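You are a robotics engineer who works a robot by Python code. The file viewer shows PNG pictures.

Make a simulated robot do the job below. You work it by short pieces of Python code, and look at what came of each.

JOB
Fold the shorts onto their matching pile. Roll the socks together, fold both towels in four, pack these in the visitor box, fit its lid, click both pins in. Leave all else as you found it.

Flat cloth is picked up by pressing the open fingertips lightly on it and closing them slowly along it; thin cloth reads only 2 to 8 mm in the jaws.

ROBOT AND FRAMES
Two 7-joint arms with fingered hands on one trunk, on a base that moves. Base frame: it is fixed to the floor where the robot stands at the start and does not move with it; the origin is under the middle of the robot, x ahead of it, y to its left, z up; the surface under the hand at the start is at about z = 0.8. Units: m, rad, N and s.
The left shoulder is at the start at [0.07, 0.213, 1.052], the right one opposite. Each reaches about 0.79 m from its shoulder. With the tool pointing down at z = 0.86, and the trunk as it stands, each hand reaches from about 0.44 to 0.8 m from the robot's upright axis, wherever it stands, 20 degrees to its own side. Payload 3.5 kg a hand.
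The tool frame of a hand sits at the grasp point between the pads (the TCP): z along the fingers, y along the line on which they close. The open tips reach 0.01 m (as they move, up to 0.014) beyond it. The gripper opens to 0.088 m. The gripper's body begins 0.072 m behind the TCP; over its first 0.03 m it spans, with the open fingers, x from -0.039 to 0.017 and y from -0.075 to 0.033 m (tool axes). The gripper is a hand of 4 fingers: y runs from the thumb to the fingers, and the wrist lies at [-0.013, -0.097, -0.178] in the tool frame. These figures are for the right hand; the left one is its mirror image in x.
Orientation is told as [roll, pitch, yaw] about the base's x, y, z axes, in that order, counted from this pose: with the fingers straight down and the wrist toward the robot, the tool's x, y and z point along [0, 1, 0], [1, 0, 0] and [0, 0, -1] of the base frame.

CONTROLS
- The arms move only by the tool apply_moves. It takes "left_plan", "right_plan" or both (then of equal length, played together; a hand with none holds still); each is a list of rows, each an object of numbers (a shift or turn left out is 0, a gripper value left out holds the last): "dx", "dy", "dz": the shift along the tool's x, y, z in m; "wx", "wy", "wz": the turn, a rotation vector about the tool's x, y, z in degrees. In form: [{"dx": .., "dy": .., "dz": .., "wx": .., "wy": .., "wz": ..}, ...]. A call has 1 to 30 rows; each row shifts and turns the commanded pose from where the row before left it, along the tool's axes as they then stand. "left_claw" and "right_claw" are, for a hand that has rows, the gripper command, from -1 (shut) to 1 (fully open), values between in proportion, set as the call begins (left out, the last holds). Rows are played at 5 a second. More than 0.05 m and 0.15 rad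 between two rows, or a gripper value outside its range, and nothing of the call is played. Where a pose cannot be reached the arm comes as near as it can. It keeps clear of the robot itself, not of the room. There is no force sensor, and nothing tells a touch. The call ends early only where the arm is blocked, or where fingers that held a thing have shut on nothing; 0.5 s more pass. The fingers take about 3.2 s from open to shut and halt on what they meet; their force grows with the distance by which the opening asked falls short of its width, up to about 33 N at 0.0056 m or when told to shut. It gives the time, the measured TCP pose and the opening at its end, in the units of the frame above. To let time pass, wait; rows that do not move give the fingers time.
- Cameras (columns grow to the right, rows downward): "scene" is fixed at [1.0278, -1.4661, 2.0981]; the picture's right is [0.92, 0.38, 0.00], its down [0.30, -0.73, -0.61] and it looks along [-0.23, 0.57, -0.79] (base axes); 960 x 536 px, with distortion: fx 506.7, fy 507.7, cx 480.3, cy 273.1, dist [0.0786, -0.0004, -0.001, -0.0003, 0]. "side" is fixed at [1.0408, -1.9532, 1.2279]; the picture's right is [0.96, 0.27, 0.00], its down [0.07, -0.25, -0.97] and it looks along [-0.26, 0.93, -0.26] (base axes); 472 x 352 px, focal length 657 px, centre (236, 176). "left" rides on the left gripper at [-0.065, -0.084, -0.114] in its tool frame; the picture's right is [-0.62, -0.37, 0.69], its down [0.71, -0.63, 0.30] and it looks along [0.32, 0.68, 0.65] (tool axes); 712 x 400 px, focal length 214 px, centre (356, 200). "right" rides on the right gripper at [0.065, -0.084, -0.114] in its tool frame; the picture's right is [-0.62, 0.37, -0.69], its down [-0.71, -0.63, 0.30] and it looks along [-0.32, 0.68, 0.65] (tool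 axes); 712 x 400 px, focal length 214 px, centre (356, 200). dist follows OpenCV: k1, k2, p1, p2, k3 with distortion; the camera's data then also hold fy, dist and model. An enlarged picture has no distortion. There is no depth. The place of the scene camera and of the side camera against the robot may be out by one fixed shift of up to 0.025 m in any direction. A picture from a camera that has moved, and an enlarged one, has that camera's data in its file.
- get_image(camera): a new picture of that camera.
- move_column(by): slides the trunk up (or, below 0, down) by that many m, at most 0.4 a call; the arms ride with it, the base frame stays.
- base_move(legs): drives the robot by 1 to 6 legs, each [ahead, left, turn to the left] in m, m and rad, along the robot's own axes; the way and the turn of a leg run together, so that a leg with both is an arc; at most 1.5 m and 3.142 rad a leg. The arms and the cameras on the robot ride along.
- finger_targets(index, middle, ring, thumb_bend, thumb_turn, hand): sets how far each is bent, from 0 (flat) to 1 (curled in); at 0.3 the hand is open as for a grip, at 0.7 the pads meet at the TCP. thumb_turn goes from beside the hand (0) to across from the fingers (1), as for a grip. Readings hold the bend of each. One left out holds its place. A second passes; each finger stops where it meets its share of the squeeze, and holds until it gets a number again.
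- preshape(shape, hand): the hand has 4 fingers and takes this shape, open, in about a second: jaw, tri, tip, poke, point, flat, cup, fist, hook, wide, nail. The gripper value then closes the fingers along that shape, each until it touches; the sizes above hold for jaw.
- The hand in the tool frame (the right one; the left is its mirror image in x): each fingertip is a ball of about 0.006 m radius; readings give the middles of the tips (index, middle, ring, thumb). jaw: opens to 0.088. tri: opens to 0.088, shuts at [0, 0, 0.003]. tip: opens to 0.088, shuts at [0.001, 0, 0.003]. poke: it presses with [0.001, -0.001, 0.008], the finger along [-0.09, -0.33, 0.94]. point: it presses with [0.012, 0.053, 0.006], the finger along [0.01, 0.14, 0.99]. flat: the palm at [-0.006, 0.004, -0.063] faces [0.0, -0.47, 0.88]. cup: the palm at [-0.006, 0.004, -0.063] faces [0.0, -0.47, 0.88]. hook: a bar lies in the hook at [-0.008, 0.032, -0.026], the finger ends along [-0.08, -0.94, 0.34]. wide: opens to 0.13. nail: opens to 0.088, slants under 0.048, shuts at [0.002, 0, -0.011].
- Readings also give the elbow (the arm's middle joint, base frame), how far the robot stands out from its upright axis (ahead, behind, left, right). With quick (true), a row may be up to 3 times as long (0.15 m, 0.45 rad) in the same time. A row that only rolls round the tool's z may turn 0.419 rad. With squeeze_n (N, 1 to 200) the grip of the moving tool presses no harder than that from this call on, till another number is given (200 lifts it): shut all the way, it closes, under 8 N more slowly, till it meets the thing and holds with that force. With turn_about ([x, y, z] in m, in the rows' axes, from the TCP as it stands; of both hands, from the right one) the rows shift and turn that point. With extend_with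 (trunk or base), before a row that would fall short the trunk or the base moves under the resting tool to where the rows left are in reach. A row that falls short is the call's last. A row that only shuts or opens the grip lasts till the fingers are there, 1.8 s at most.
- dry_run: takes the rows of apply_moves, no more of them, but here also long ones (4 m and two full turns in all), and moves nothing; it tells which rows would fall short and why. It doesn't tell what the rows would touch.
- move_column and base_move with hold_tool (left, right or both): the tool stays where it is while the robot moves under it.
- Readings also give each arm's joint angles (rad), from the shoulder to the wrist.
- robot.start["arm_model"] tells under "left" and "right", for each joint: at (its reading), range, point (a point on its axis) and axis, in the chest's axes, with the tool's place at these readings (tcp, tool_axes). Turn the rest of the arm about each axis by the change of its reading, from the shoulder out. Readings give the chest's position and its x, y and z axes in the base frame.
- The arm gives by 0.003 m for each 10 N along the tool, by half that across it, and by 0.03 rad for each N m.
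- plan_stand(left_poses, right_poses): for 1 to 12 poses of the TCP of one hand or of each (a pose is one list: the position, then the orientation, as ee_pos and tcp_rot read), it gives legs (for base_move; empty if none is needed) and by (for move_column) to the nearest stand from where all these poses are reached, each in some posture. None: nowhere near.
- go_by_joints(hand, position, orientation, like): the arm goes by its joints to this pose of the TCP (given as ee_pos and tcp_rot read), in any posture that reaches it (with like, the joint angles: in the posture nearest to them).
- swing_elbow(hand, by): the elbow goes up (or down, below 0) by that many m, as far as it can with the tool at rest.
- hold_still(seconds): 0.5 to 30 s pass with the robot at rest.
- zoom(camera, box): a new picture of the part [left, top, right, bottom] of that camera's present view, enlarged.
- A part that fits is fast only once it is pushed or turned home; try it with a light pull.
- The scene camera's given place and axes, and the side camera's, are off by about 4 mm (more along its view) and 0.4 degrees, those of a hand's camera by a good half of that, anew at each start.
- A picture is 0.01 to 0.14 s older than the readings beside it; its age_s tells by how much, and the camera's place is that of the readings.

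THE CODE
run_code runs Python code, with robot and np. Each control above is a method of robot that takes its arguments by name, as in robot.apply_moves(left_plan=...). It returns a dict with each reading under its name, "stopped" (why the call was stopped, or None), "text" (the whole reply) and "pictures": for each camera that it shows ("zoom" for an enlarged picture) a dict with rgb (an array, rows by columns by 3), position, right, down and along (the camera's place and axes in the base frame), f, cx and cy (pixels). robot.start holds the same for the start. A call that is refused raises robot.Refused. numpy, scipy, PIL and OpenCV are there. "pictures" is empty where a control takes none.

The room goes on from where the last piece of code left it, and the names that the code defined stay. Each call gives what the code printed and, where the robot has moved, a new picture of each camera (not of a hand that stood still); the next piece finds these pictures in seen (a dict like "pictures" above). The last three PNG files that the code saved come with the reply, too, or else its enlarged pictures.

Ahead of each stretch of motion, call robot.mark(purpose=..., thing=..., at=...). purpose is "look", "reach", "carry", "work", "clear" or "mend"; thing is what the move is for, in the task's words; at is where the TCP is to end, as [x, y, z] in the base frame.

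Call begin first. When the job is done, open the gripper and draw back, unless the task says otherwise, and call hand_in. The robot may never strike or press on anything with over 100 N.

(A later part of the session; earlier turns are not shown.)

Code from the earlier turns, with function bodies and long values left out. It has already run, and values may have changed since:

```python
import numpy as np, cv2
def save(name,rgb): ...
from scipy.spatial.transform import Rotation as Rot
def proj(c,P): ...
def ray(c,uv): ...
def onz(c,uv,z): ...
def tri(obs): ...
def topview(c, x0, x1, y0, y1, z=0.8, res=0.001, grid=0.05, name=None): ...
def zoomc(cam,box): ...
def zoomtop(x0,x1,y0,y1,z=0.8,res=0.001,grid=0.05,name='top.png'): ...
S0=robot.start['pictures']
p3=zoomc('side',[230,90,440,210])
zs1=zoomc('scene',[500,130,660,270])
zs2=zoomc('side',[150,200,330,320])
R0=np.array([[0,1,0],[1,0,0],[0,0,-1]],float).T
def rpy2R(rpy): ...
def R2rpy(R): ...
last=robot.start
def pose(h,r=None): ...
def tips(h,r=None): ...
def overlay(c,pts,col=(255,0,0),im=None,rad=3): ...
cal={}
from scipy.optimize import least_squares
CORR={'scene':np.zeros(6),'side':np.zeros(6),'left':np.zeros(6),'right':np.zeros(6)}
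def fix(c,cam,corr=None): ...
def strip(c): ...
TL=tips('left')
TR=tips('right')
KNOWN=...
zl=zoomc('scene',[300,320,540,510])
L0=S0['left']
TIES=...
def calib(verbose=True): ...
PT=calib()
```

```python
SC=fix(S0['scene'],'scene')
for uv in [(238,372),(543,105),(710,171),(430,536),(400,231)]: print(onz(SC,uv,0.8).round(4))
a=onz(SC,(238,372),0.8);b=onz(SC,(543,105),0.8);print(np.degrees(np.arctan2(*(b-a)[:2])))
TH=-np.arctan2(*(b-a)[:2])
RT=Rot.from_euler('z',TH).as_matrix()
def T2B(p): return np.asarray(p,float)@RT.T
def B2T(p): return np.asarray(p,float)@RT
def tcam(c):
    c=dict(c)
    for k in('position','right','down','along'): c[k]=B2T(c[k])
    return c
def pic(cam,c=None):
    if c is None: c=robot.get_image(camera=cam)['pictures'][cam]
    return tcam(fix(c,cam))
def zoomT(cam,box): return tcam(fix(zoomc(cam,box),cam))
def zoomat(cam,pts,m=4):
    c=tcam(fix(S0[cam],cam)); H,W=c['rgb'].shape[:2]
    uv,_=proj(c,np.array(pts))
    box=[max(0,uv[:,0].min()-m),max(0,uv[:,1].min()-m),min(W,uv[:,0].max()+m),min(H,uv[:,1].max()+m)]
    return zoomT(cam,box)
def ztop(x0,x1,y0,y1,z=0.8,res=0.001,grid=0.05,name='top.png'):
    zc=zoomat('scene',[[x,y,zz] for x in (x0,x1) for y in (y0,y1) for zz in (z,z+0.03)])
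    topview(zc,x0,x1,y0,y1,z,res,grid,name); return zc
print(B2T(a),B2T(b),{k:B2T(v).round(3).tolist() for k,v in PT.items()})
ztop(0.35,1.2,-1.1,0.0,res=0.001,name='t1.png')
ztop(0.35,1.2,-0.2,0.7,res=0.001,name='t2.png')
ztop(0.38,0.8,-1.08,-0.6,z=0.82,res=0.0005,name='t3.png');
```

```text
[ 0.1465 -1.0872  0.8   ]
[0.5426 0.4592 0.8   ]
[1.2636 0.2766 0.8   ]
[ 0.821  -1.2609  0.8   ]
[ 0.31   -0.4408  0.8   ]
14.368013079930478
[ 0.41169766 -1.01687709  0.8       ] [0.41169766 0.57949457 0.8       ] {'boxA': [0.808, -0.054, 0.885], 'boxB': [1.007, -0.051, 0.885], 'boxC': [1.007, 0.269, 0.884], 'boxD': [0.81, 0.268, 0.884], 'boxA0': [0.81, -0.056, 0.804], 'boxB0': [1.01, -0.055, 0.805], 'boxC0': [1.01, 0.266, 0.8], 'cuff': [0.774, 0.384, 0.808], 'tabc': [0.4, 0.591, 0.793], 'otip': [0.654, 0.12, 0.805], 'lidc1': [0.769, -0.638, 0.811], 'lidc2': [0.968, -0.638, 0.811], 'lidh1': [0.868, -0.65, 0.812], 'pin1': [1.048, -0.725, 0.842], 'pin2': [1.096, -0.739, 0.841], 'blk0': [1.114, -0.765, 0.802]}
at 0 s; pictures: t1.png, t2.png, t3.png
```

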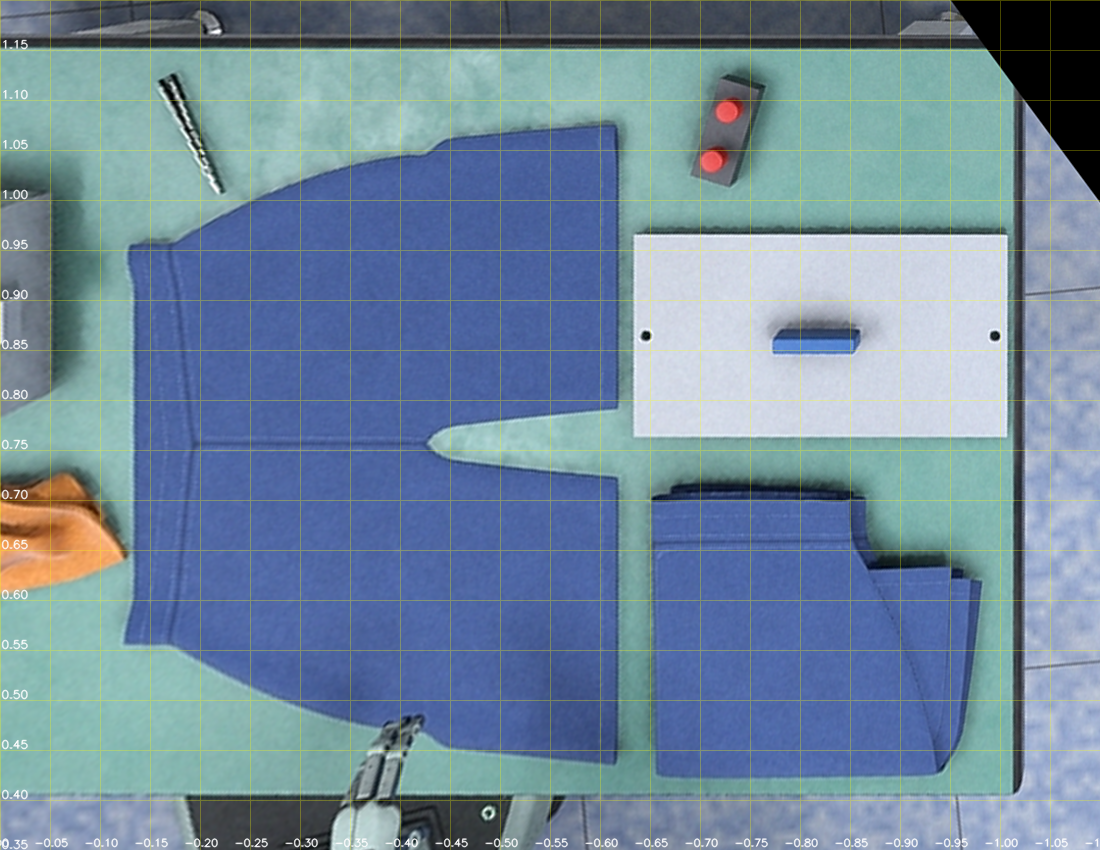

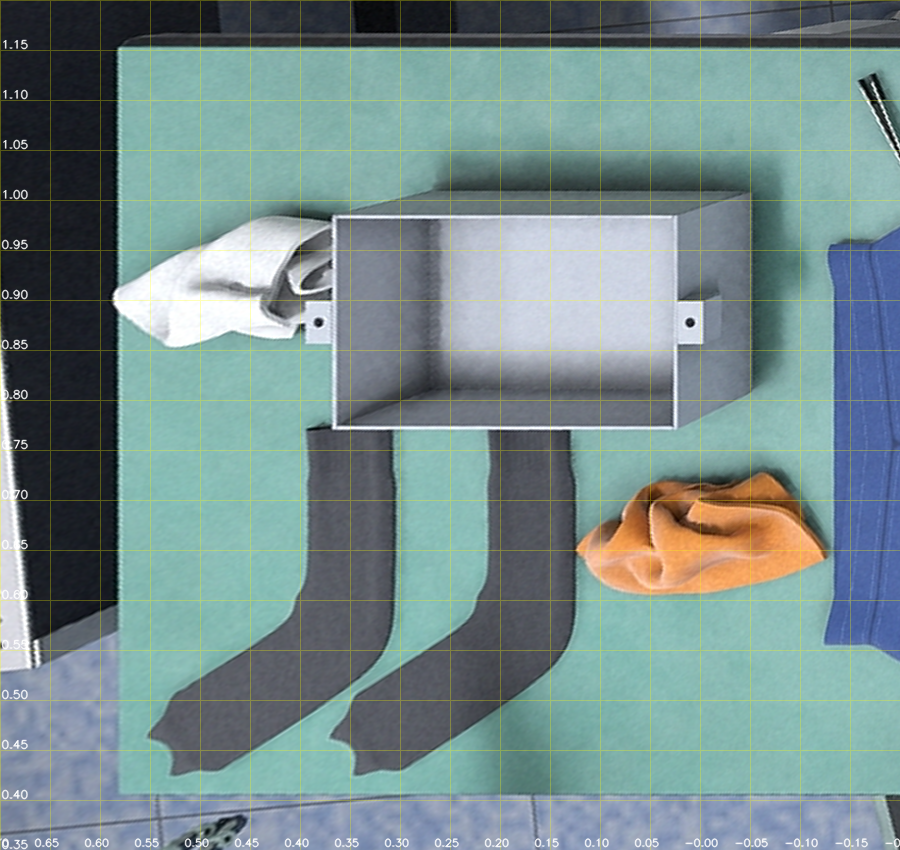

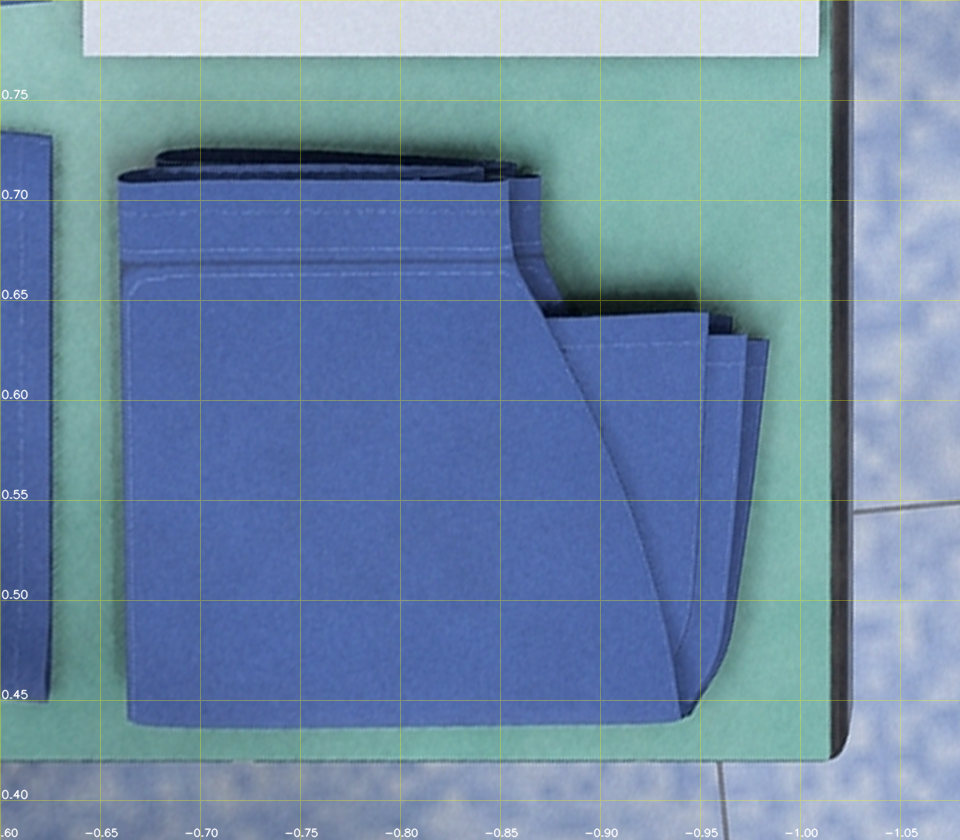

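```python
import time
AM=robot.start['arm_model']
def fk(h,q,full=False):
    m=AM[h]; R=np.eye(3); t=np.zeros(3); pts=[]; axs=[]
    for i in range(7):
        p=np.array(m['point'][i]); a=np.array(m['axis'][i]); a=a/np.linalg.norm(a)
        pts.append(R@p+t); axs.append(R@a)
        Ri=Rot.from_rotvec(a*(q[i]-m['at'][i])).as_matrix()
        t=t+R@(p-Ri@p); R=R@Ri
    P=R@np.array(m['tcp'])+t; RR=R@np.array(m['tool_axes']).T
    return (P,RR,np.array(pts),np.array(axs)) if full else (P,RR)
for h in('left','right'):
    P,RR,pts,axs=fk(h,AM[h]['at'],True)
    print(h,np.round((pts-P)@RR,3),np.round(axs@RR,3))
    print(np.linalg.norm(pts[3]-pts[1]),np.linalg.norm(pts[5]-pts[3]))
c=zoomc('scene',[300,10,480,290]); save('z1.png',c['rgb'])
c=zoomc('side',[0,0,280,210]); save('z2.png',cv2.resize(c['rgb'],None,fx=2,fy=2))
c=zoomc('side',[200,150,472,352]); save('z3.png',cv2.resize(c['rgb'],None,fx=2,fy=2))
```

```text
left [[ 0.036 -0.433 -0.07 ]
 [ 0.104 -0.433 -0.07 ]
 [ 0.136 -0.388 -0.139]
 [ 0.191 -0.263 -0.297]
 [ 0.012 -0.146 -0.231]
 [ 0.013 -0.097 -0.178]
 [ 0.013 -0.064 -0.134]] [[-1.    -0.004  0.003]
 [ 0.002 -0.837 -0.548]
 [-0.367 -0.51   0.778]
 [ 0.576  0.532  0.62 ]
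 [ 0.061  0.729 -0.682]
 [-0.998  0.049 -0.037]
 [-0.    -0.602 -0.799]]
0.29657167767674647 0.27109114703361303
right [[ 0.418 -0.285 -0.156]
 [ 0.35  -0.284 -0.157]
 [ 0.307 -0.24  -0.22 ]
 [ 0.181 -0.14  -0.353]
 [-0.003 -0.149 -0.227]
 [-0.013 -0.097 -0.178]
 [-0.013 -0.064 -0.134]] [[-1.     0.008 -0.002]
 [ 0.005  0.827  0.563]
 [-0.49   0.492 -0.719]
 [ 0.248  0.87   0.427]
 [ 0.611 -0.482  0.628]
 [-0.781 -0.499  0.376]
 [ 0.     0.602  0.799]]
0.29649839797206323 0.264865871716233
at 0 s; pictures: z1.png, z2.png, z3.png
```

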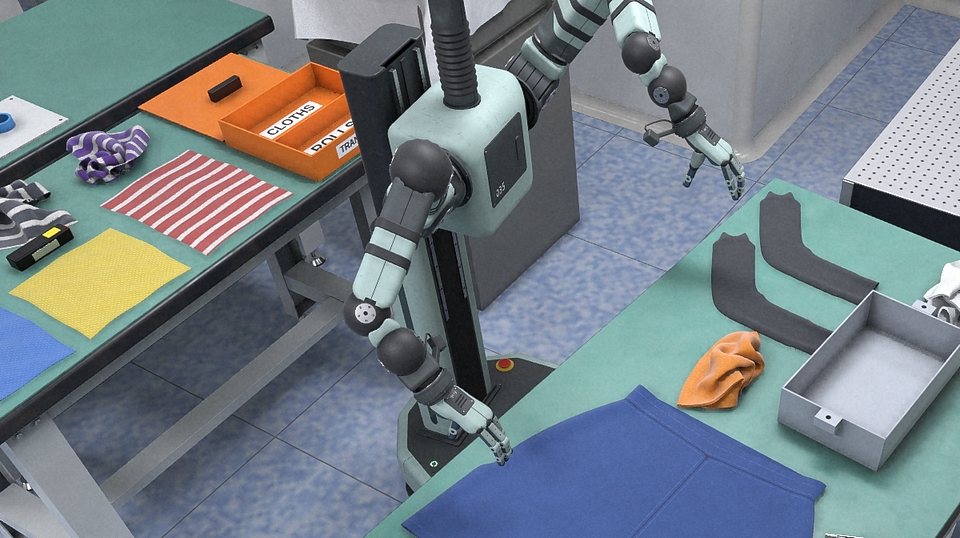

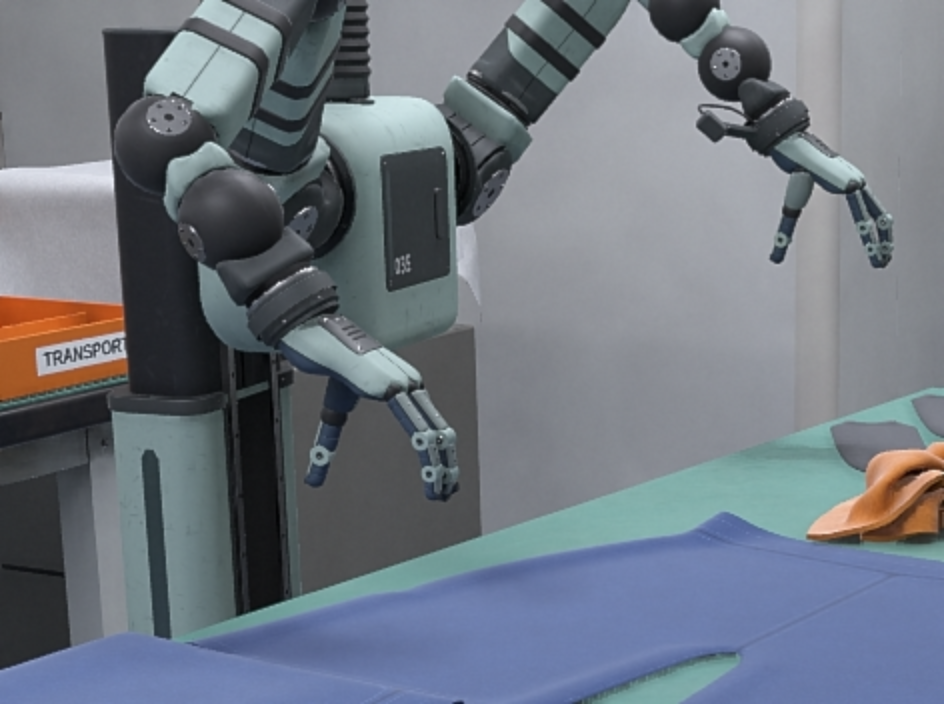

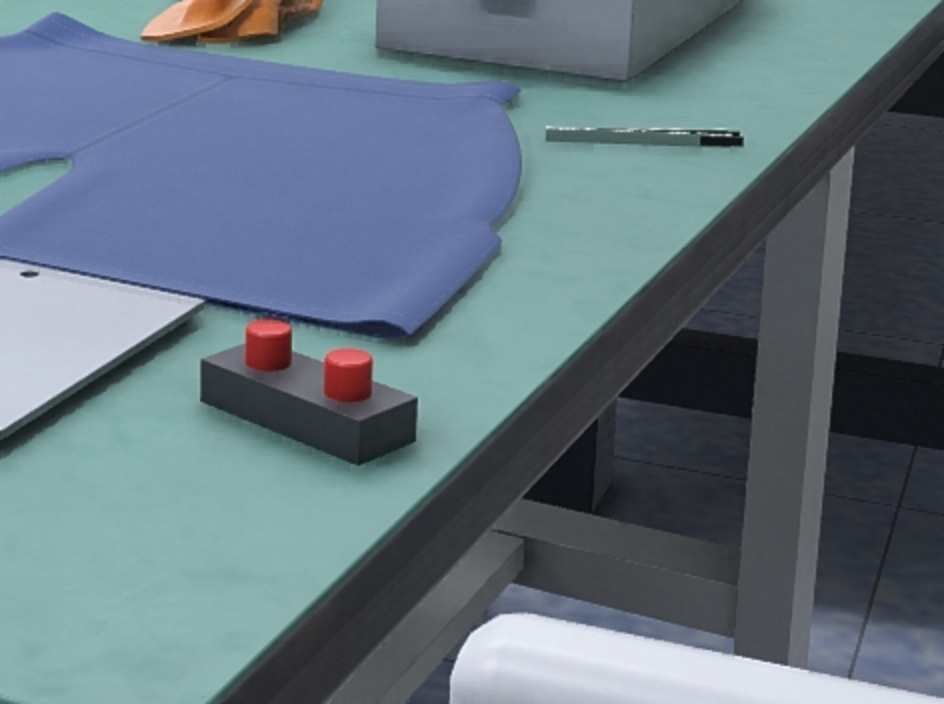

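```python
SCT=tcam(SC); SDT=tcam(fix(S0['side'],'side'))
print('other table',[onz(SCT,uv,0.8).round(3) for uv in [(120,240),(328,95),(2,180)]])
print('other table foot',onz(SCT,(226,336),0.0).round(3))
print('cabinet',[onz(SCT,uv,0.0).round(3) for uv in [(390,170),(441,123)]])
print('wall corner',[onz(SCT,uv,0.0).round(3) for uv in [(530,98),(608,12),(440,68)]])
print('feet',[onz(SCT,uv,0.0).round(3) for uv in [(619,313),(472,528)]])
print('optical table',[onz(SCT,uv,0.85).round(3) for uv in [(577,104),(833,182)]])
print('wall',[onz(SCT,uv,0.0).round(3) for uv in [(690,530),(775,240)]])
def fkfast_setup(h):
    m=AM[h]; return np.array(m['point']),np.array([np.array(a)/np.linalg.norm(a) for a in m['axis']]),np.array(m['at']),np.array(m['tcp']),np.array(m['tool_axes']).T,np.array(m['range'])
KS={h:fkfast_setup(h) for h in('left','right')}
def rodr(a,t):
    K=np.array([[0,-a[2],a[1]],[a[2],0,-a[0]],[-a[1],a[0],0]]); return np.eye(3)+np.sin(t)*K+(1-np.cos(t))*K@K
def fk2(h,q):
    pts0,ax0,at,tcp,TA,rg=KS[h]; R=np.eye(3); t=np.zeros(3); pts=np.zeros((7,3)); axs=np.zeros((7,3))
    for i in range(7):
        p=pts0[i];a=ax0[i]; pts[i]=R@p+t; axs[i]=R@a
        Ri=rodr(a,q[i]-at[i]); t=t+R@(p-Ri@p); R=R@Ri
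    return R@tcp+t,R@TA,pts,axs
def ik(h,P,R,q0,it=60,mar=0.04):
    rg=KS[h][5]; lo=rg[:,0]+mar; hi=rg[:,1]-mar; q=np.clip(np.array(q0,float),lo,hi)
    for _ in range(it):
        p,r,pts,axs=fk2(h,q)
        e=np.concatenate([P-p,0.2*Rot.from_matrix(R@r.T).as_rotvec()])
        if np.linalg.norm(e)<3e-4: break
        J=np.vstack([np.cross(axs,p-pts).T,0.2*axs.T]); act=np.ones(7,bool)
        for k in range(3):
            Ja=J*act; dq=Ja.T@np.linalg.solve(Ja@Ja.T+1e-4*np.eye(6),e)
            bad=((q<=lo+1e-9)&(dq<0))|((q>=hi-1e-9)&(dq>0))
            if not (bad&act).any(): break
            act&=~bad
        n=abs(dq).max(); 
        if n>0.3: dq*=0.3/n
        q=np.clip(q+dq,lo,hi)
    return q,np.linalg.norm(e)
def ori(yaw=0,pitch=0,roll=0):
    # degrees; pitch>0 : fingers lean forward (away from wrist side)
    return Rot.from_euler('z',yaw,degrees=True).as_matrix()@Rot.from_euler('y',-pitch,degrees=True).as_matrix()@Rot.from_euler('x',roll,degrees=True).as_matrix()@R0
t0=time.time()
for dz in (0,0.1):
  for yaw,pit in ((0,0),(0,25),(0,-20),(45,0),(90,0),(-45,0)):
    s='trunk %+.1f yaw %d pit %d: '%(dz,yaw,pit)
    for y in(-0.35,-0.22,-0.1,0.05):
        ok=[x for x in np.arange(0.15,0.95,0.025) if ik('right',np.array([x,y,0.8-1.052-dz]),ori(yaw,pit),AM['right']['at'],40)[1]<1e-3]
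        s+=' y%.2f:[%s]'%(y,'%.2f-%.2f'%(min(ok),max(ok)) if ok else '-')
    print(s)
print(time.time()-t0)
```

```text
other table [array([-0.297, -0.932,  0.8  ]), array([-0.39 ,  0.071,  0.8  ]), array([-0.87 , -1.006,  0.8  ])]
other table foot [-0.371 -0.844  0.   ]
cabinet [array([-0.57 ,  0.498,  0.   ]), array([-0.619,  1.062,  0.   ])]
wall corner [array([-0.29 ,  1.667,  0.   ]), array([-0.435,  3.098,  0.   ]), array([-1.054,  1.587,  0.   ])]
feet [array([1.071, 0.38 , 0.   ]), array([ 1.065, -0.818,  0.   ])]
optical table [array([0.56 , 0.602, 0.85 ]), array([1.524, 0.695, 0.85 ])]
wall [array([ 1.711, -0.337,  0.   ]), array([1.521, 1.306, 0.   ])]
trunk +0.0 yaw 0 pit 0:  y-0.35:[0.35-0.72] y-0.22:[0.40-0.75] y-0.10:[0.40-0.72] y0.05:[0.32-0.65]
trunk +0.0 yaw 0 pit 25:  y-0.35:[0.37-0.77] y-0.22:[0.45-0.80] y-0.10:[0.42-0.77] y0.05:[0.50-0.75]
trunk +0.0 yaw 0 pit -20:  y-0.35:[0.30-0.65] y-0.22:[0.35-0.67] y-0.10:[0.32-0.67] y0.05:[0.20-0.57]
trunk +0.0 yaw 45 pit 0:  y-0.35:[0.22-0.65] y-0.22:[0.35-0.70] y-0.10:[0.37-0.70] y0.05:[0.27-0.67]
trunk +0.0 yaw 90 pit 0:  y-0.35:[0.15-0.57] y-0.22:[0.27-0.62] y-0.10:[0.30-0.62] y0.05:[0.22-0.60]
trunk +0.0 yaw -45 pit 0:  y-0.35:[0.37-0.72] y-0.22:[0.37-0.72] y-0.10:[0.32-0.65] y0.05:[-]
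trunk +0.1 yaw 0 pit 0:  y-0.35:[0.25-0.70] y-0.22:[0.35-0.72] y-0.10:[0.32-0.70] y0.05:[0.35-0.65]
trunk +0.1 yaw 0 pit 25:  y-0.35:[0.22-0.75] y-0.22:[0.32-0.77] y-0.10:[0.40-0.75] y0.05:[0.35-0.70]
trunk +0.1 yaw 0 pit -20:  y-0.35:[0.22-0.65] y-0.22:[0.30-0.65] y-0.10:[0.27-0.65] y0.05:[0.22-0.55]
trunk +0.1 yaw 45 pit 0:  y-0.35:[0.15-0.65] y-0.22:[0.27-0.67] y-0.10:[0.30-0.67] y0.05:[0.15-0.65]
trunk +0.1 yaw 90 pit 0:  y-0.35:[0.15-0.55] y-0.22:[0.20-0.60] y-0.10:[0.25-0.60] y0.05:[0.15-0.57]
trunk +0.1 yaw -45 pit 0:  y-0.35:[0.32-0.70] y-0.22:[0.32-0.70] y-0.10:[0.32-0.65] y0.05:[0.55-0.60]
7.083619832992554
at 0 s; pictures: none, as the robot has not moved
```

```python
ca=fix(zoomc('scene',[320,160,460,280]),'scene'); cb=fix(zoomc('side',[0,0,200,210]),'side')
def drawbox(c,im,x,y,z,col):
    P=np.array([[a,b,d] for a in x for b in y for d in z]); uv,_=proj(c,P)
    for i in range(8):
        for j in range(i):
            if bin(i^j).count('1')==1: cv2.line(im,tuple(uv[i].astype(int)),tuple(uv[j].astype(int)),col,1)
cc=fix(zoomc('scene',[300,10,480,290]),'scene')
out=[]
for c in(cc,cb):
    im=np.ascontiguousarray(c['rgb'].copy())
    drawbox(c,im,(-0.07,0.14),(-0.13,0.13),(0.87,1.13),(255,0,0))
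    drawbox(c,im,(-0.18,-0.02),(-0.08,0.08),(0.2,0.8),(255,255,0))
    drawbox(c,im,(-0.26,0.26),(-0.26,0.26),(0.05,0.2),(0,255,0))
    out.append(im)
save('z1.png',out[0]); save('z2.png',cv2.resize(out[1],None,fx=2,fy=2))
topview(ca,-0.4,0.4,-0.4,0.4,z=0.2,res=0.001,name='z3.png');
```

```text
at 0 s; pictures: z1.png, z2.png, z3.png
```

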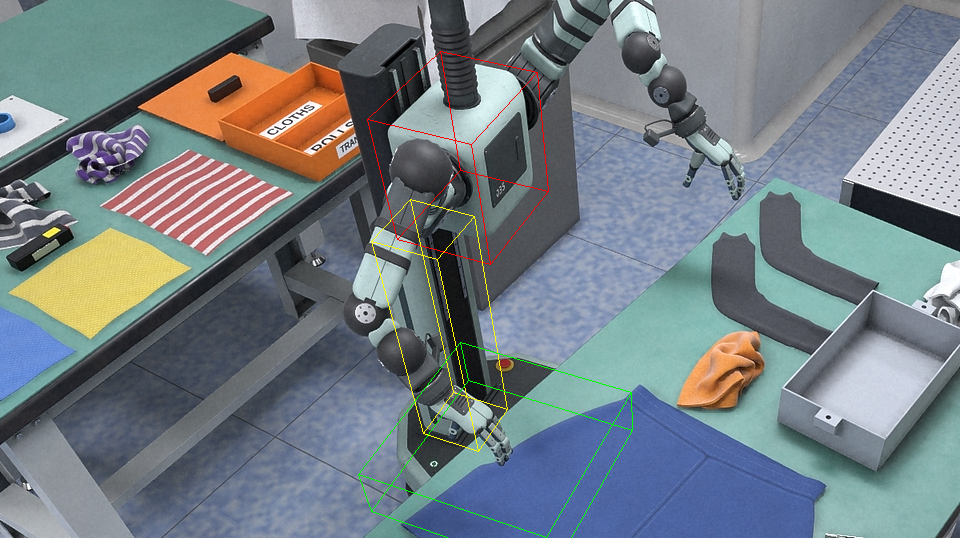

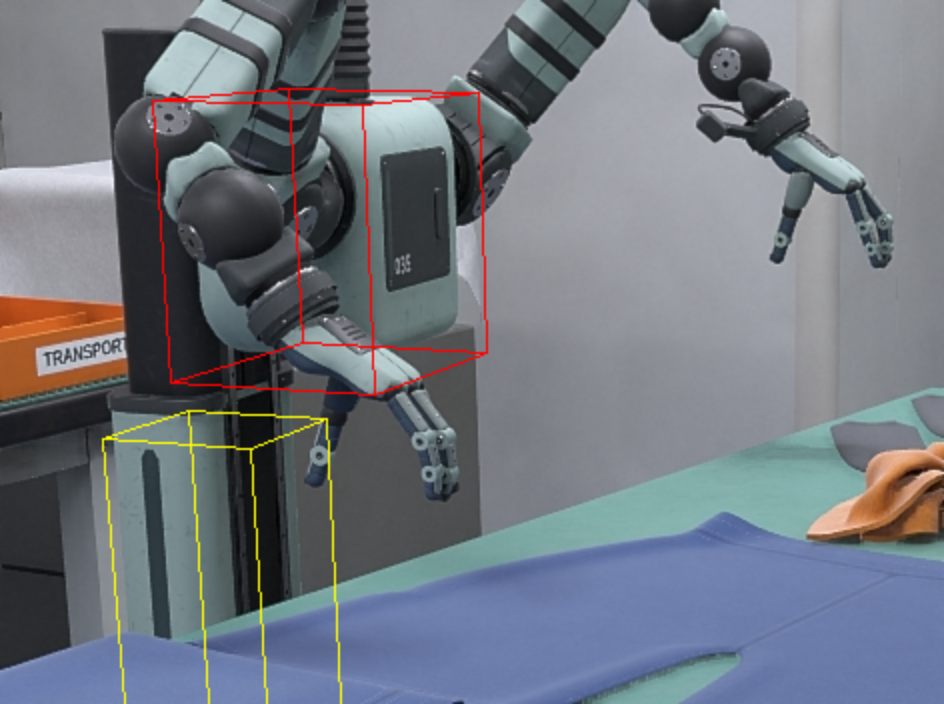

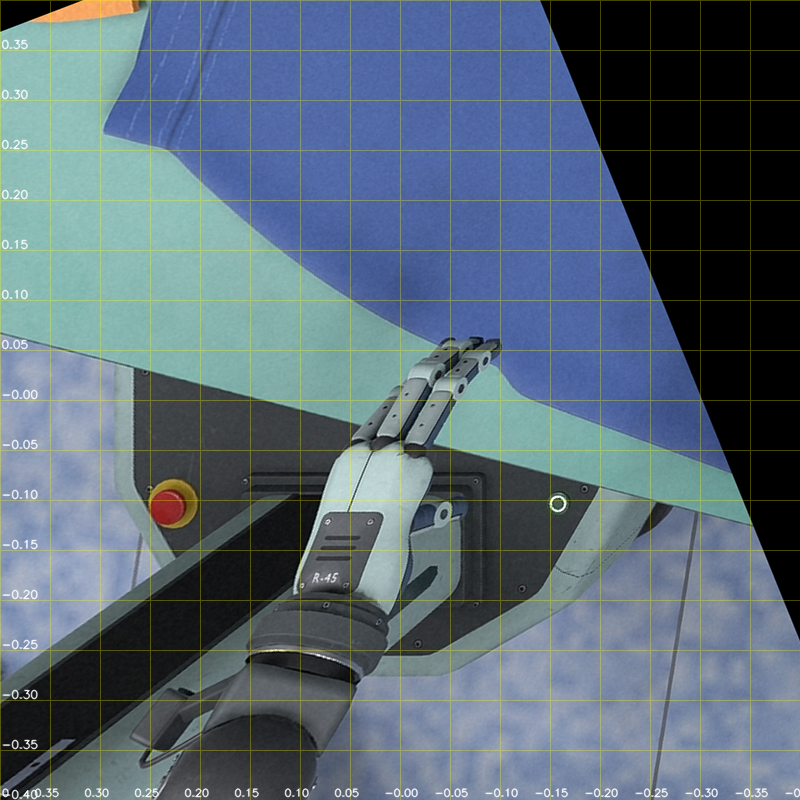

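```python
from scipy.interpolate import PchipInterpolator
from scipy.spatial.transform import Slerp
H2=('left','right')
def cur(h):
    p,R=pose(h,last); return B2T(p),RT.T@R
def tipsT(h): return B2T(tips(h,last))
def basepose():
    x,y,t=last['robot x, y, heading']; p=B2T([x,y,0]); return np.array([p[0],p[1],t-TH])
CMD={}
def sync(hs=H2):
    for h in hs: CMD[h]=cur(h)
sync()
def ypr(R):
    e=Rot.from_matrix(R@R0.T).as_euler('ZYX',degrees=True); return np.array([e[0],-e[1],e[2]])
def status(hs=H2):
    b=basepose(); print('t %.1f base %.3f %.3f %.1f chest z %.3f'%(last['t'],b[0],b[1],np.degrees(b[2]),last['chest position'][2]),'STOP:'+str(last['stopped']) if last['stopped'] else '')
    for h in hs:
        p,R=cur(h); print(' ',h,p.round(4),'ypr',ypr(R).round(1),'err mm',((p-CMD[h][0])*1000).round(1),'w %.4f'%last[h+'_grip_width'],'q',np.round(last[h+'_joint angles'],2))
def upd(r):
    global last
    if 'left_ee_pos' in r: last=r
    return r
def mark(purpose,thing,at): robot.mark(purpose=purpose,thing=thing,at=[float(v) for v in T2B(at)])
def torows(start,poses):
    p,R=start; out=[]
    for P,Q in poses:
        d=R.T@(np.asarray(P)-p); w=Rot.from_matrix(R.T@Q).as_rotvec(degrees=True)
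        out.append({k:round(float(v),6) for k,v in zip(('dx','dy','dz','wx','wy','wz'),list(d)+list(w))}); p,R=np.asarray(P,float),Q
    return out
def plan(W,v=0.04,w=0.125,starts=None,ease=True,nmin=1):
    # W: hand -> list of (pos,R or None); v: m per row (scalar or per segment)
    starts=starts or CMD; n=len(next(iter(W.values()))); K={}
    for h in W:
        L=[starts[h]]
        for P,Q in W[h]: L.append((np.array(P,float) if P is not None else L[-1][0],Q if Q is not None else L[-1][1]))
        K[h]=L
    vs=np.broadcast_to(v,(n,))
    dur=[max(max(np.linalg.norm(K[h][i+1][0]-K[h][i][0])/vs[i],Rot.from_matrix(K[h][i][1].T@K[h][i+1][1]).magnitude()/w) for h in W)+1e-3 for i in range(n)]
    T=np.concatenate([[0],np.cumsum(dur)]); N=max(nmin,int(np.ceil(T[-1]+(1 if ease and T[-1]>3 else 0))))
    while True:
        wt=np.ones(N)
        if ease and N>4: wt[0]=wt[-1]=0.5
        ts=np.minimum(np.cumsum(wt)/wt.sum()*T[-1],T[-1]); out={}; ok=True
        for h in W:
            Ps=PchipInterpolator(T,np.array([k[0] for k in K[h]]))(ts); Rs=Slerp(T,Rot.from_matrix([k[1] for k in K[h]]))(ts).as_matrix()
            out[h]=list(zip(Ps,Rs))
            for r in torows(starts[h],out[h]):
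                a=np.array(list(r.values()))
                if np.linalg.norm(a[:3])>0.049 or np.linalg.norm(a[3:])>8.45: ok=False
        if ok: return out
        N+=1
def claw(wd): return float(np.clip(wd/0.088*2-1,-1,1))
def dry(pl):
    kw={h+'_plan':torows(CMD[h],pl[h][:30]) for h in pl}
    r=robot.dry_run(**kw); print('DRY',r['text'][:700]); return r
def play(pl,grip=None,quiet=False,**kw):
    N=len(next(iter(pl.values()))); grip=grip or {}
    nch=int(np.ceil(N/30)); sz=int(np.ceil(N/nch))
    for i in range(0,N,sz):
        a=dict(kw)
        for h in pl:
            a[h+'_plan']=torows(CMD[h],pl[h][i:i+sz])
            if h in grip and i==0: a[h+'_claw']=claw(grip[h])
        r=upd(robot.apply_moves(**a))
        for h in pl: CMD[h]=pl[h][i:i+sz][-1]
        far=max(np.linalg.norm(cur(h)[0]-CMD[h][0]) for h in pl)
        if r['stopped'] or far>0.015:
            print('!!',r['stopped'],far,r['text'][:400]); status(list(pl)); sync(); return False
    if not quiet: status(list(pl))
    return True
def go(W,v=0.04,w=0.125,grip=None,nmin=1,quiet=False,**kw): return play(plan(W,v,w,nmin=nmin),grip,quiet,**kw)
def legto(x,y,deg,b=None,straight=False):
    b=basepose() if b is None else b; d=np.array([x-b[0],y-b[1]]); th=np.radians(deg)-b[2]
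    c,s=np.cos(b[2]),np.sin(b[2]); l=np.array([c*d[0]+s*d[1],-s*d[0]+c*d[1]])
    if abs(th)>1e-6 and not straight:
        V=np.array([[np.sin(th),-(1-np.cos(th))],[1-np.cos(th),np.sin(th)]])/th; l=np.linalg.solve(V,l)
    return [float(l[0]),float(l[1]),float(th)]
def drive(*tg,**kw):
    legs=[];b=basepose()
    for x,y,deg in tg: legs.append(legto(x,y,deg,b)); b=np.array([x,y,np.radians(deg)])
    r=upd(robot.base_move(legs=legs,**kw)); sync(); status(); return r
def column(by,**kw):
    r=upd(robot.move_column(by=float(by),**kw)); sync(); return r
status()
mark('reach','shorts',[0.47,-0.587,0.9])
column(0.06)
r=drive((0.06,-0.373,0))
print(r['text'][:300])
```

```text
t 0.0 base -0.004 0.002 14.4 chest z 1.052 
  left [0.4631 0.2315 0.9825] ypr [14.5  0.1 -0.1] err mm [0. 0. 0.] w 0.0876 q [ 2.57  0.38  0.9   1.96  0.96 -0.11 -0.06]
  right [ 0.483  -0.4606  0.8922] ypr [14.  -0.3  0.2] err mm [0. 0. 0.] w 0.0876 q [ 2.54  0.52 -1.29  1.72 -1.09 -0.21 -0.68]
t 4.4 base 0.061 -0.373 -0.5 chest z 1.112 
  left [ 0.5693 -0.2732  1.0429] ypr [-0.4 -0.   0. ] err mm [0. 0. 0.] w 0.0876 q [ 2.56  0.38  0.9   1.96  0.96 -0.11 -0.06]
  right [ 0.4092 -0.9463  0.9514] ypr [-1.  -0.4  0.3] err mm [0. 0. 0.] w 0.0876 q [ 2.54  0.52 -1.29  1.72 -1.09 -0.22 -0.67]
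t: 4.4
left_ee_pos: [0.4837, -0.4059, 1.0429]
left_tcp_rot: [0.0, 0.0, -0.257]
left_grip_width: 0.0876
left_shape: jaw
left_bend: [0.3, 0.3, 0.3, 0.3, 0.97]
left_fingertips: [[-0.0056, 0.0484, 0.002], [0.009, 0.0506, 0.0027], [0.0238, 0.05, 0.0012], [0.0004, -0.0505, 0.0011]]
left_joint angles: [2.5
at 4 s; pictures: scene, right, left, side
```

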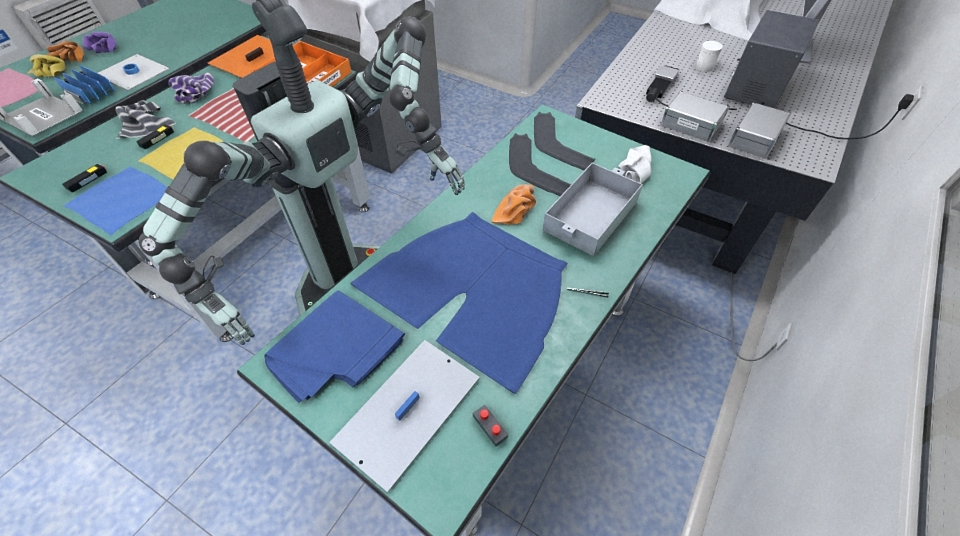

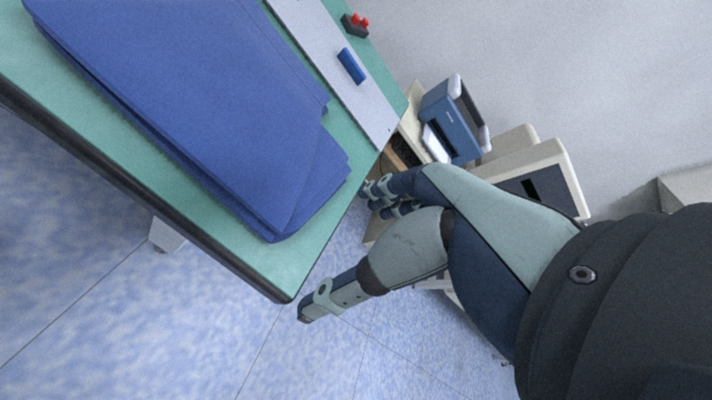

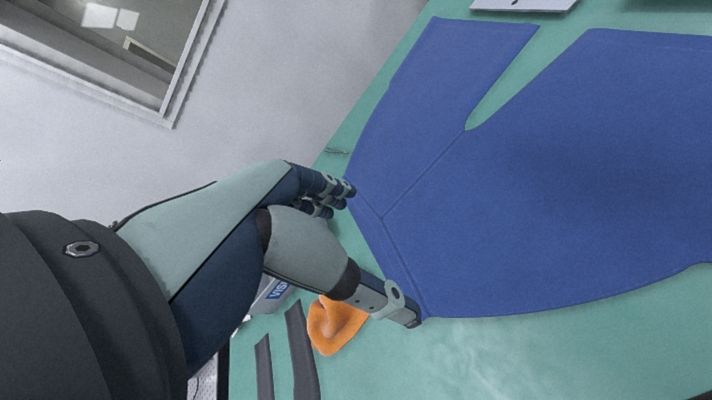

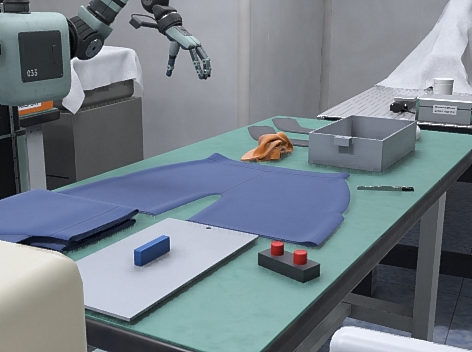

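```python
cl=pic('left',seen['left']); cr=pic('right',seen['right'])
a=topview(cl,0.38,1.1,-0.7,0.0,z=0.803,res=0.001); b=topview(cr,0.38,1.1,-1.08,-0.55,z=0.8,res=0.001)
save('t1.png',np.hstack([a,b]))
def handzoom(cam,h,half=0.075):
    p=cur(h)[0]
    return zoomat(cam,[p+half*np.array(d) for d in [(1,0,0),(-1,0,0),(0,1,0),(0,-1,0),(0,0,1),(0,0,-0.5)]],m=0)
z1=handzoom('scene','left');z2=handzoom('scene','right');z3=handzoom('side','left')
save('t2.png',np.vstack([overlay(z1,tipsT('left')),overlay(z2,tipsT('right'))])); save('t3.png',overlay(z3,tipsT('left')))
```

```text
at 4 s; pictures: t1.png, t2.png, t3.png
```

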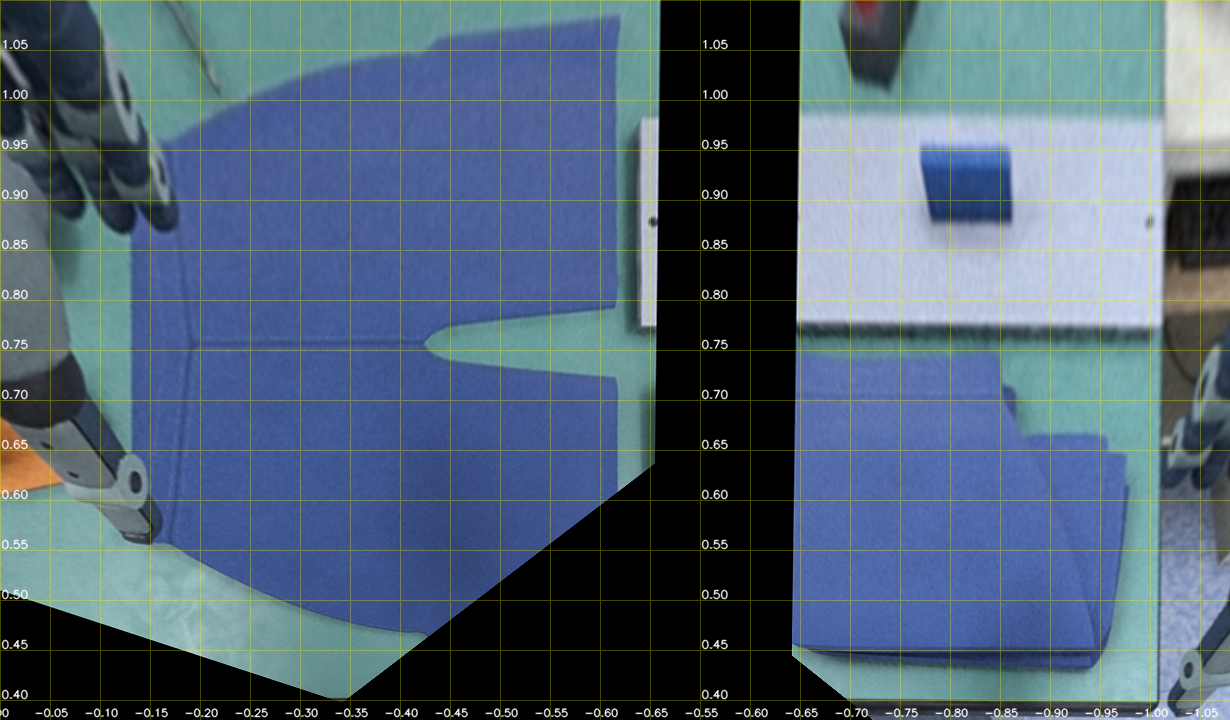

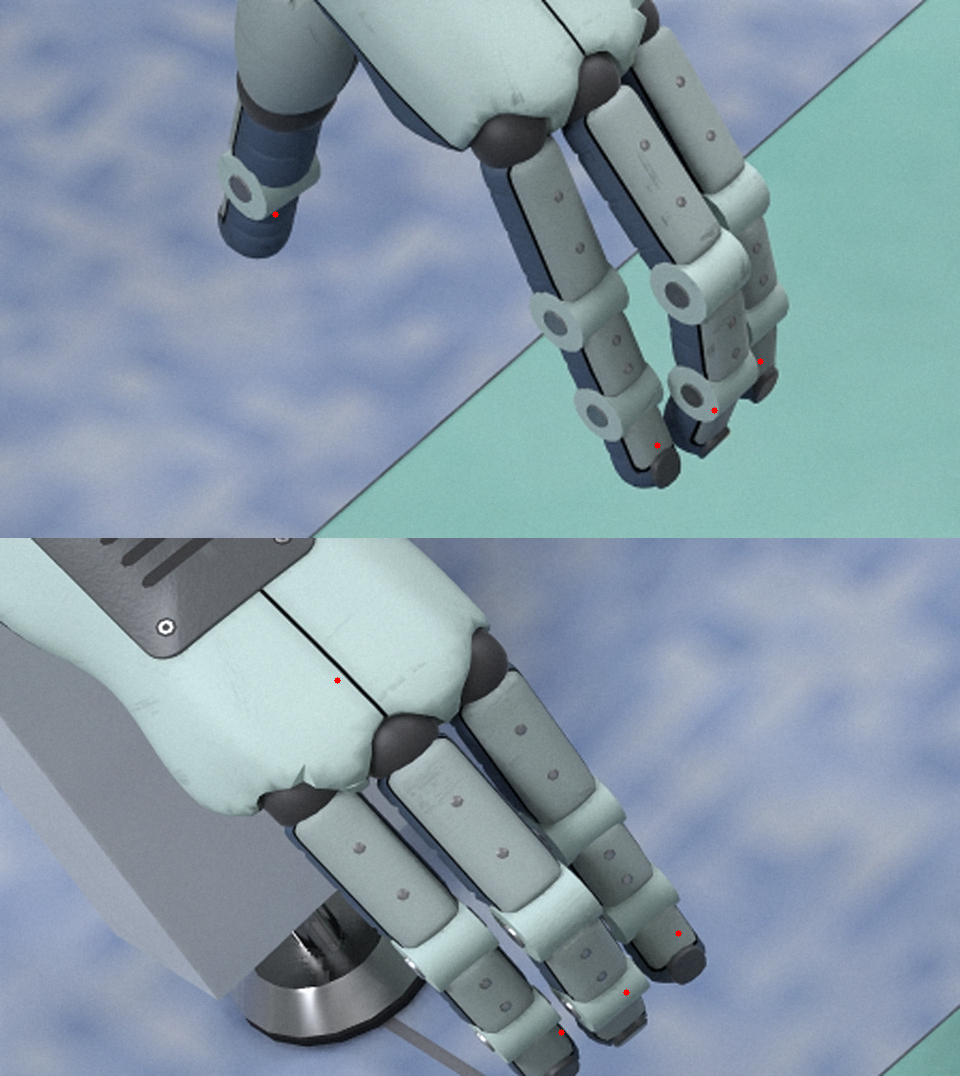

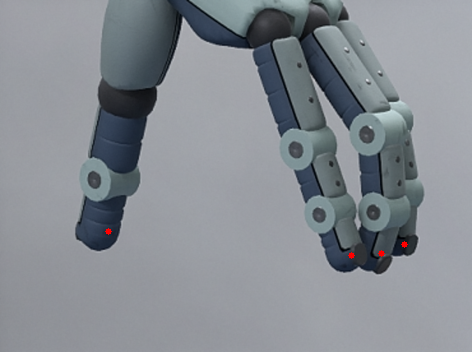

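```python
mark('reach','shorts',[0.472,-0.588,0.812])
W={'left':[((0.585,-0.175,0.90),ori(0)),((0.590,-0.160,0.835),ori(0))],
   'right':[((0.465,-0.64,0.90),ori(0)),((0.473,-0.588,0.835),ori(0))]}
pl=plan(W,v=[0.045,0.025]); dry(pl)
play(pl,grip={'left':0.048,'right':0.048})
print(last['left_fingertips'],last['right_fingertips'])
def look(name='v.png',hs=H2,cams=('scene','side'),half=0.075,tipsov=False):
    rows=[]
    for cam in cams:
        r=[]
        for h in hs:
            try:
                z=handzoom(cam,h,half); im=overlay(z,tipsT(h)) if tipsov else z['rgb']; LOOK[cam,h]=z
            except Exception as e: im=np.zeros((400,700,3),np.uint8)
            s=700/im.shape[1]; r.append(cv2.resize(im,(700,int(round(im.shape[0]*s))),interpolation=cv2.INTER_CUBIC))
        hh=max(i.shape[0] for i in r); r=[np.pad(i,((0,hh-i.shape[0]),(0,0),(0,0))) for i in r]
        rows.append(np.hstack(r))
    save(name,np.vstack(rows))
LOOK={}
look(tipsov=True)
cl=pic('left');cr=pic('right')
save('t1.png',np.hstack([topview(cl,0.5,0.7,-0.27,-0.07,z=0.803,res=0.0004,grid=0.02),topview(cr,0.39,0.59,-0.68,-0.48,z=0.803,res=0.0004,grid=0.02)]))
```

```text
DRY every row is in reach
left fingertips at the last pose, as now bent (base frame): [[0.578, -0.317, 0.833], [0.582, -0.303, 0.832], [0.586, -0.29, 0.835], [0.483, -0.287, 0.834]]
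right fingertips at the last pose, as now bent (base frame): [[0.361, -0.693, 0.835], [0.358, -0.706, 0.834], [0.355, -0.72, 0.837], [0.264, -0.673, 0.835]]
t 8.3 base 0.061 -0.374 -0.5 chest z 1.112 
  left [ 0.5894 -0.158   0.8355] ypr [-0.2 -0.   0.1] err mm [-0.6  2.   0.5] w 0.0477 q [ 2.14  0.64  0.58  1.97  0.59  0.41 -0.42]
  right [ 0.473  -0.5873  0.8369] ypr [ 0.2  0.3 -0.2] err mm [0.  0.7 1.9] w 0.0477 q [ 2.37 -0.24 -0.23  2.42 -0.35  0.68 -0.03]
[[-0.0046, 0.0304, 0.0034], [0.0083, 0.0296, 0.0029], [0.0237, 0.031, -0.0002], [-0.0005, -0.0312, 0.0026]] [[0.0044, 0.0299, 0.0032], [-0.0082, 0.0291, 0.0033], [-0.0227, 0.0297, -0.0005], [-0.0002, -0.0308, 0.0022]]
at 8 s; pictures: scene, right, left, side, v.png, t1.png
```

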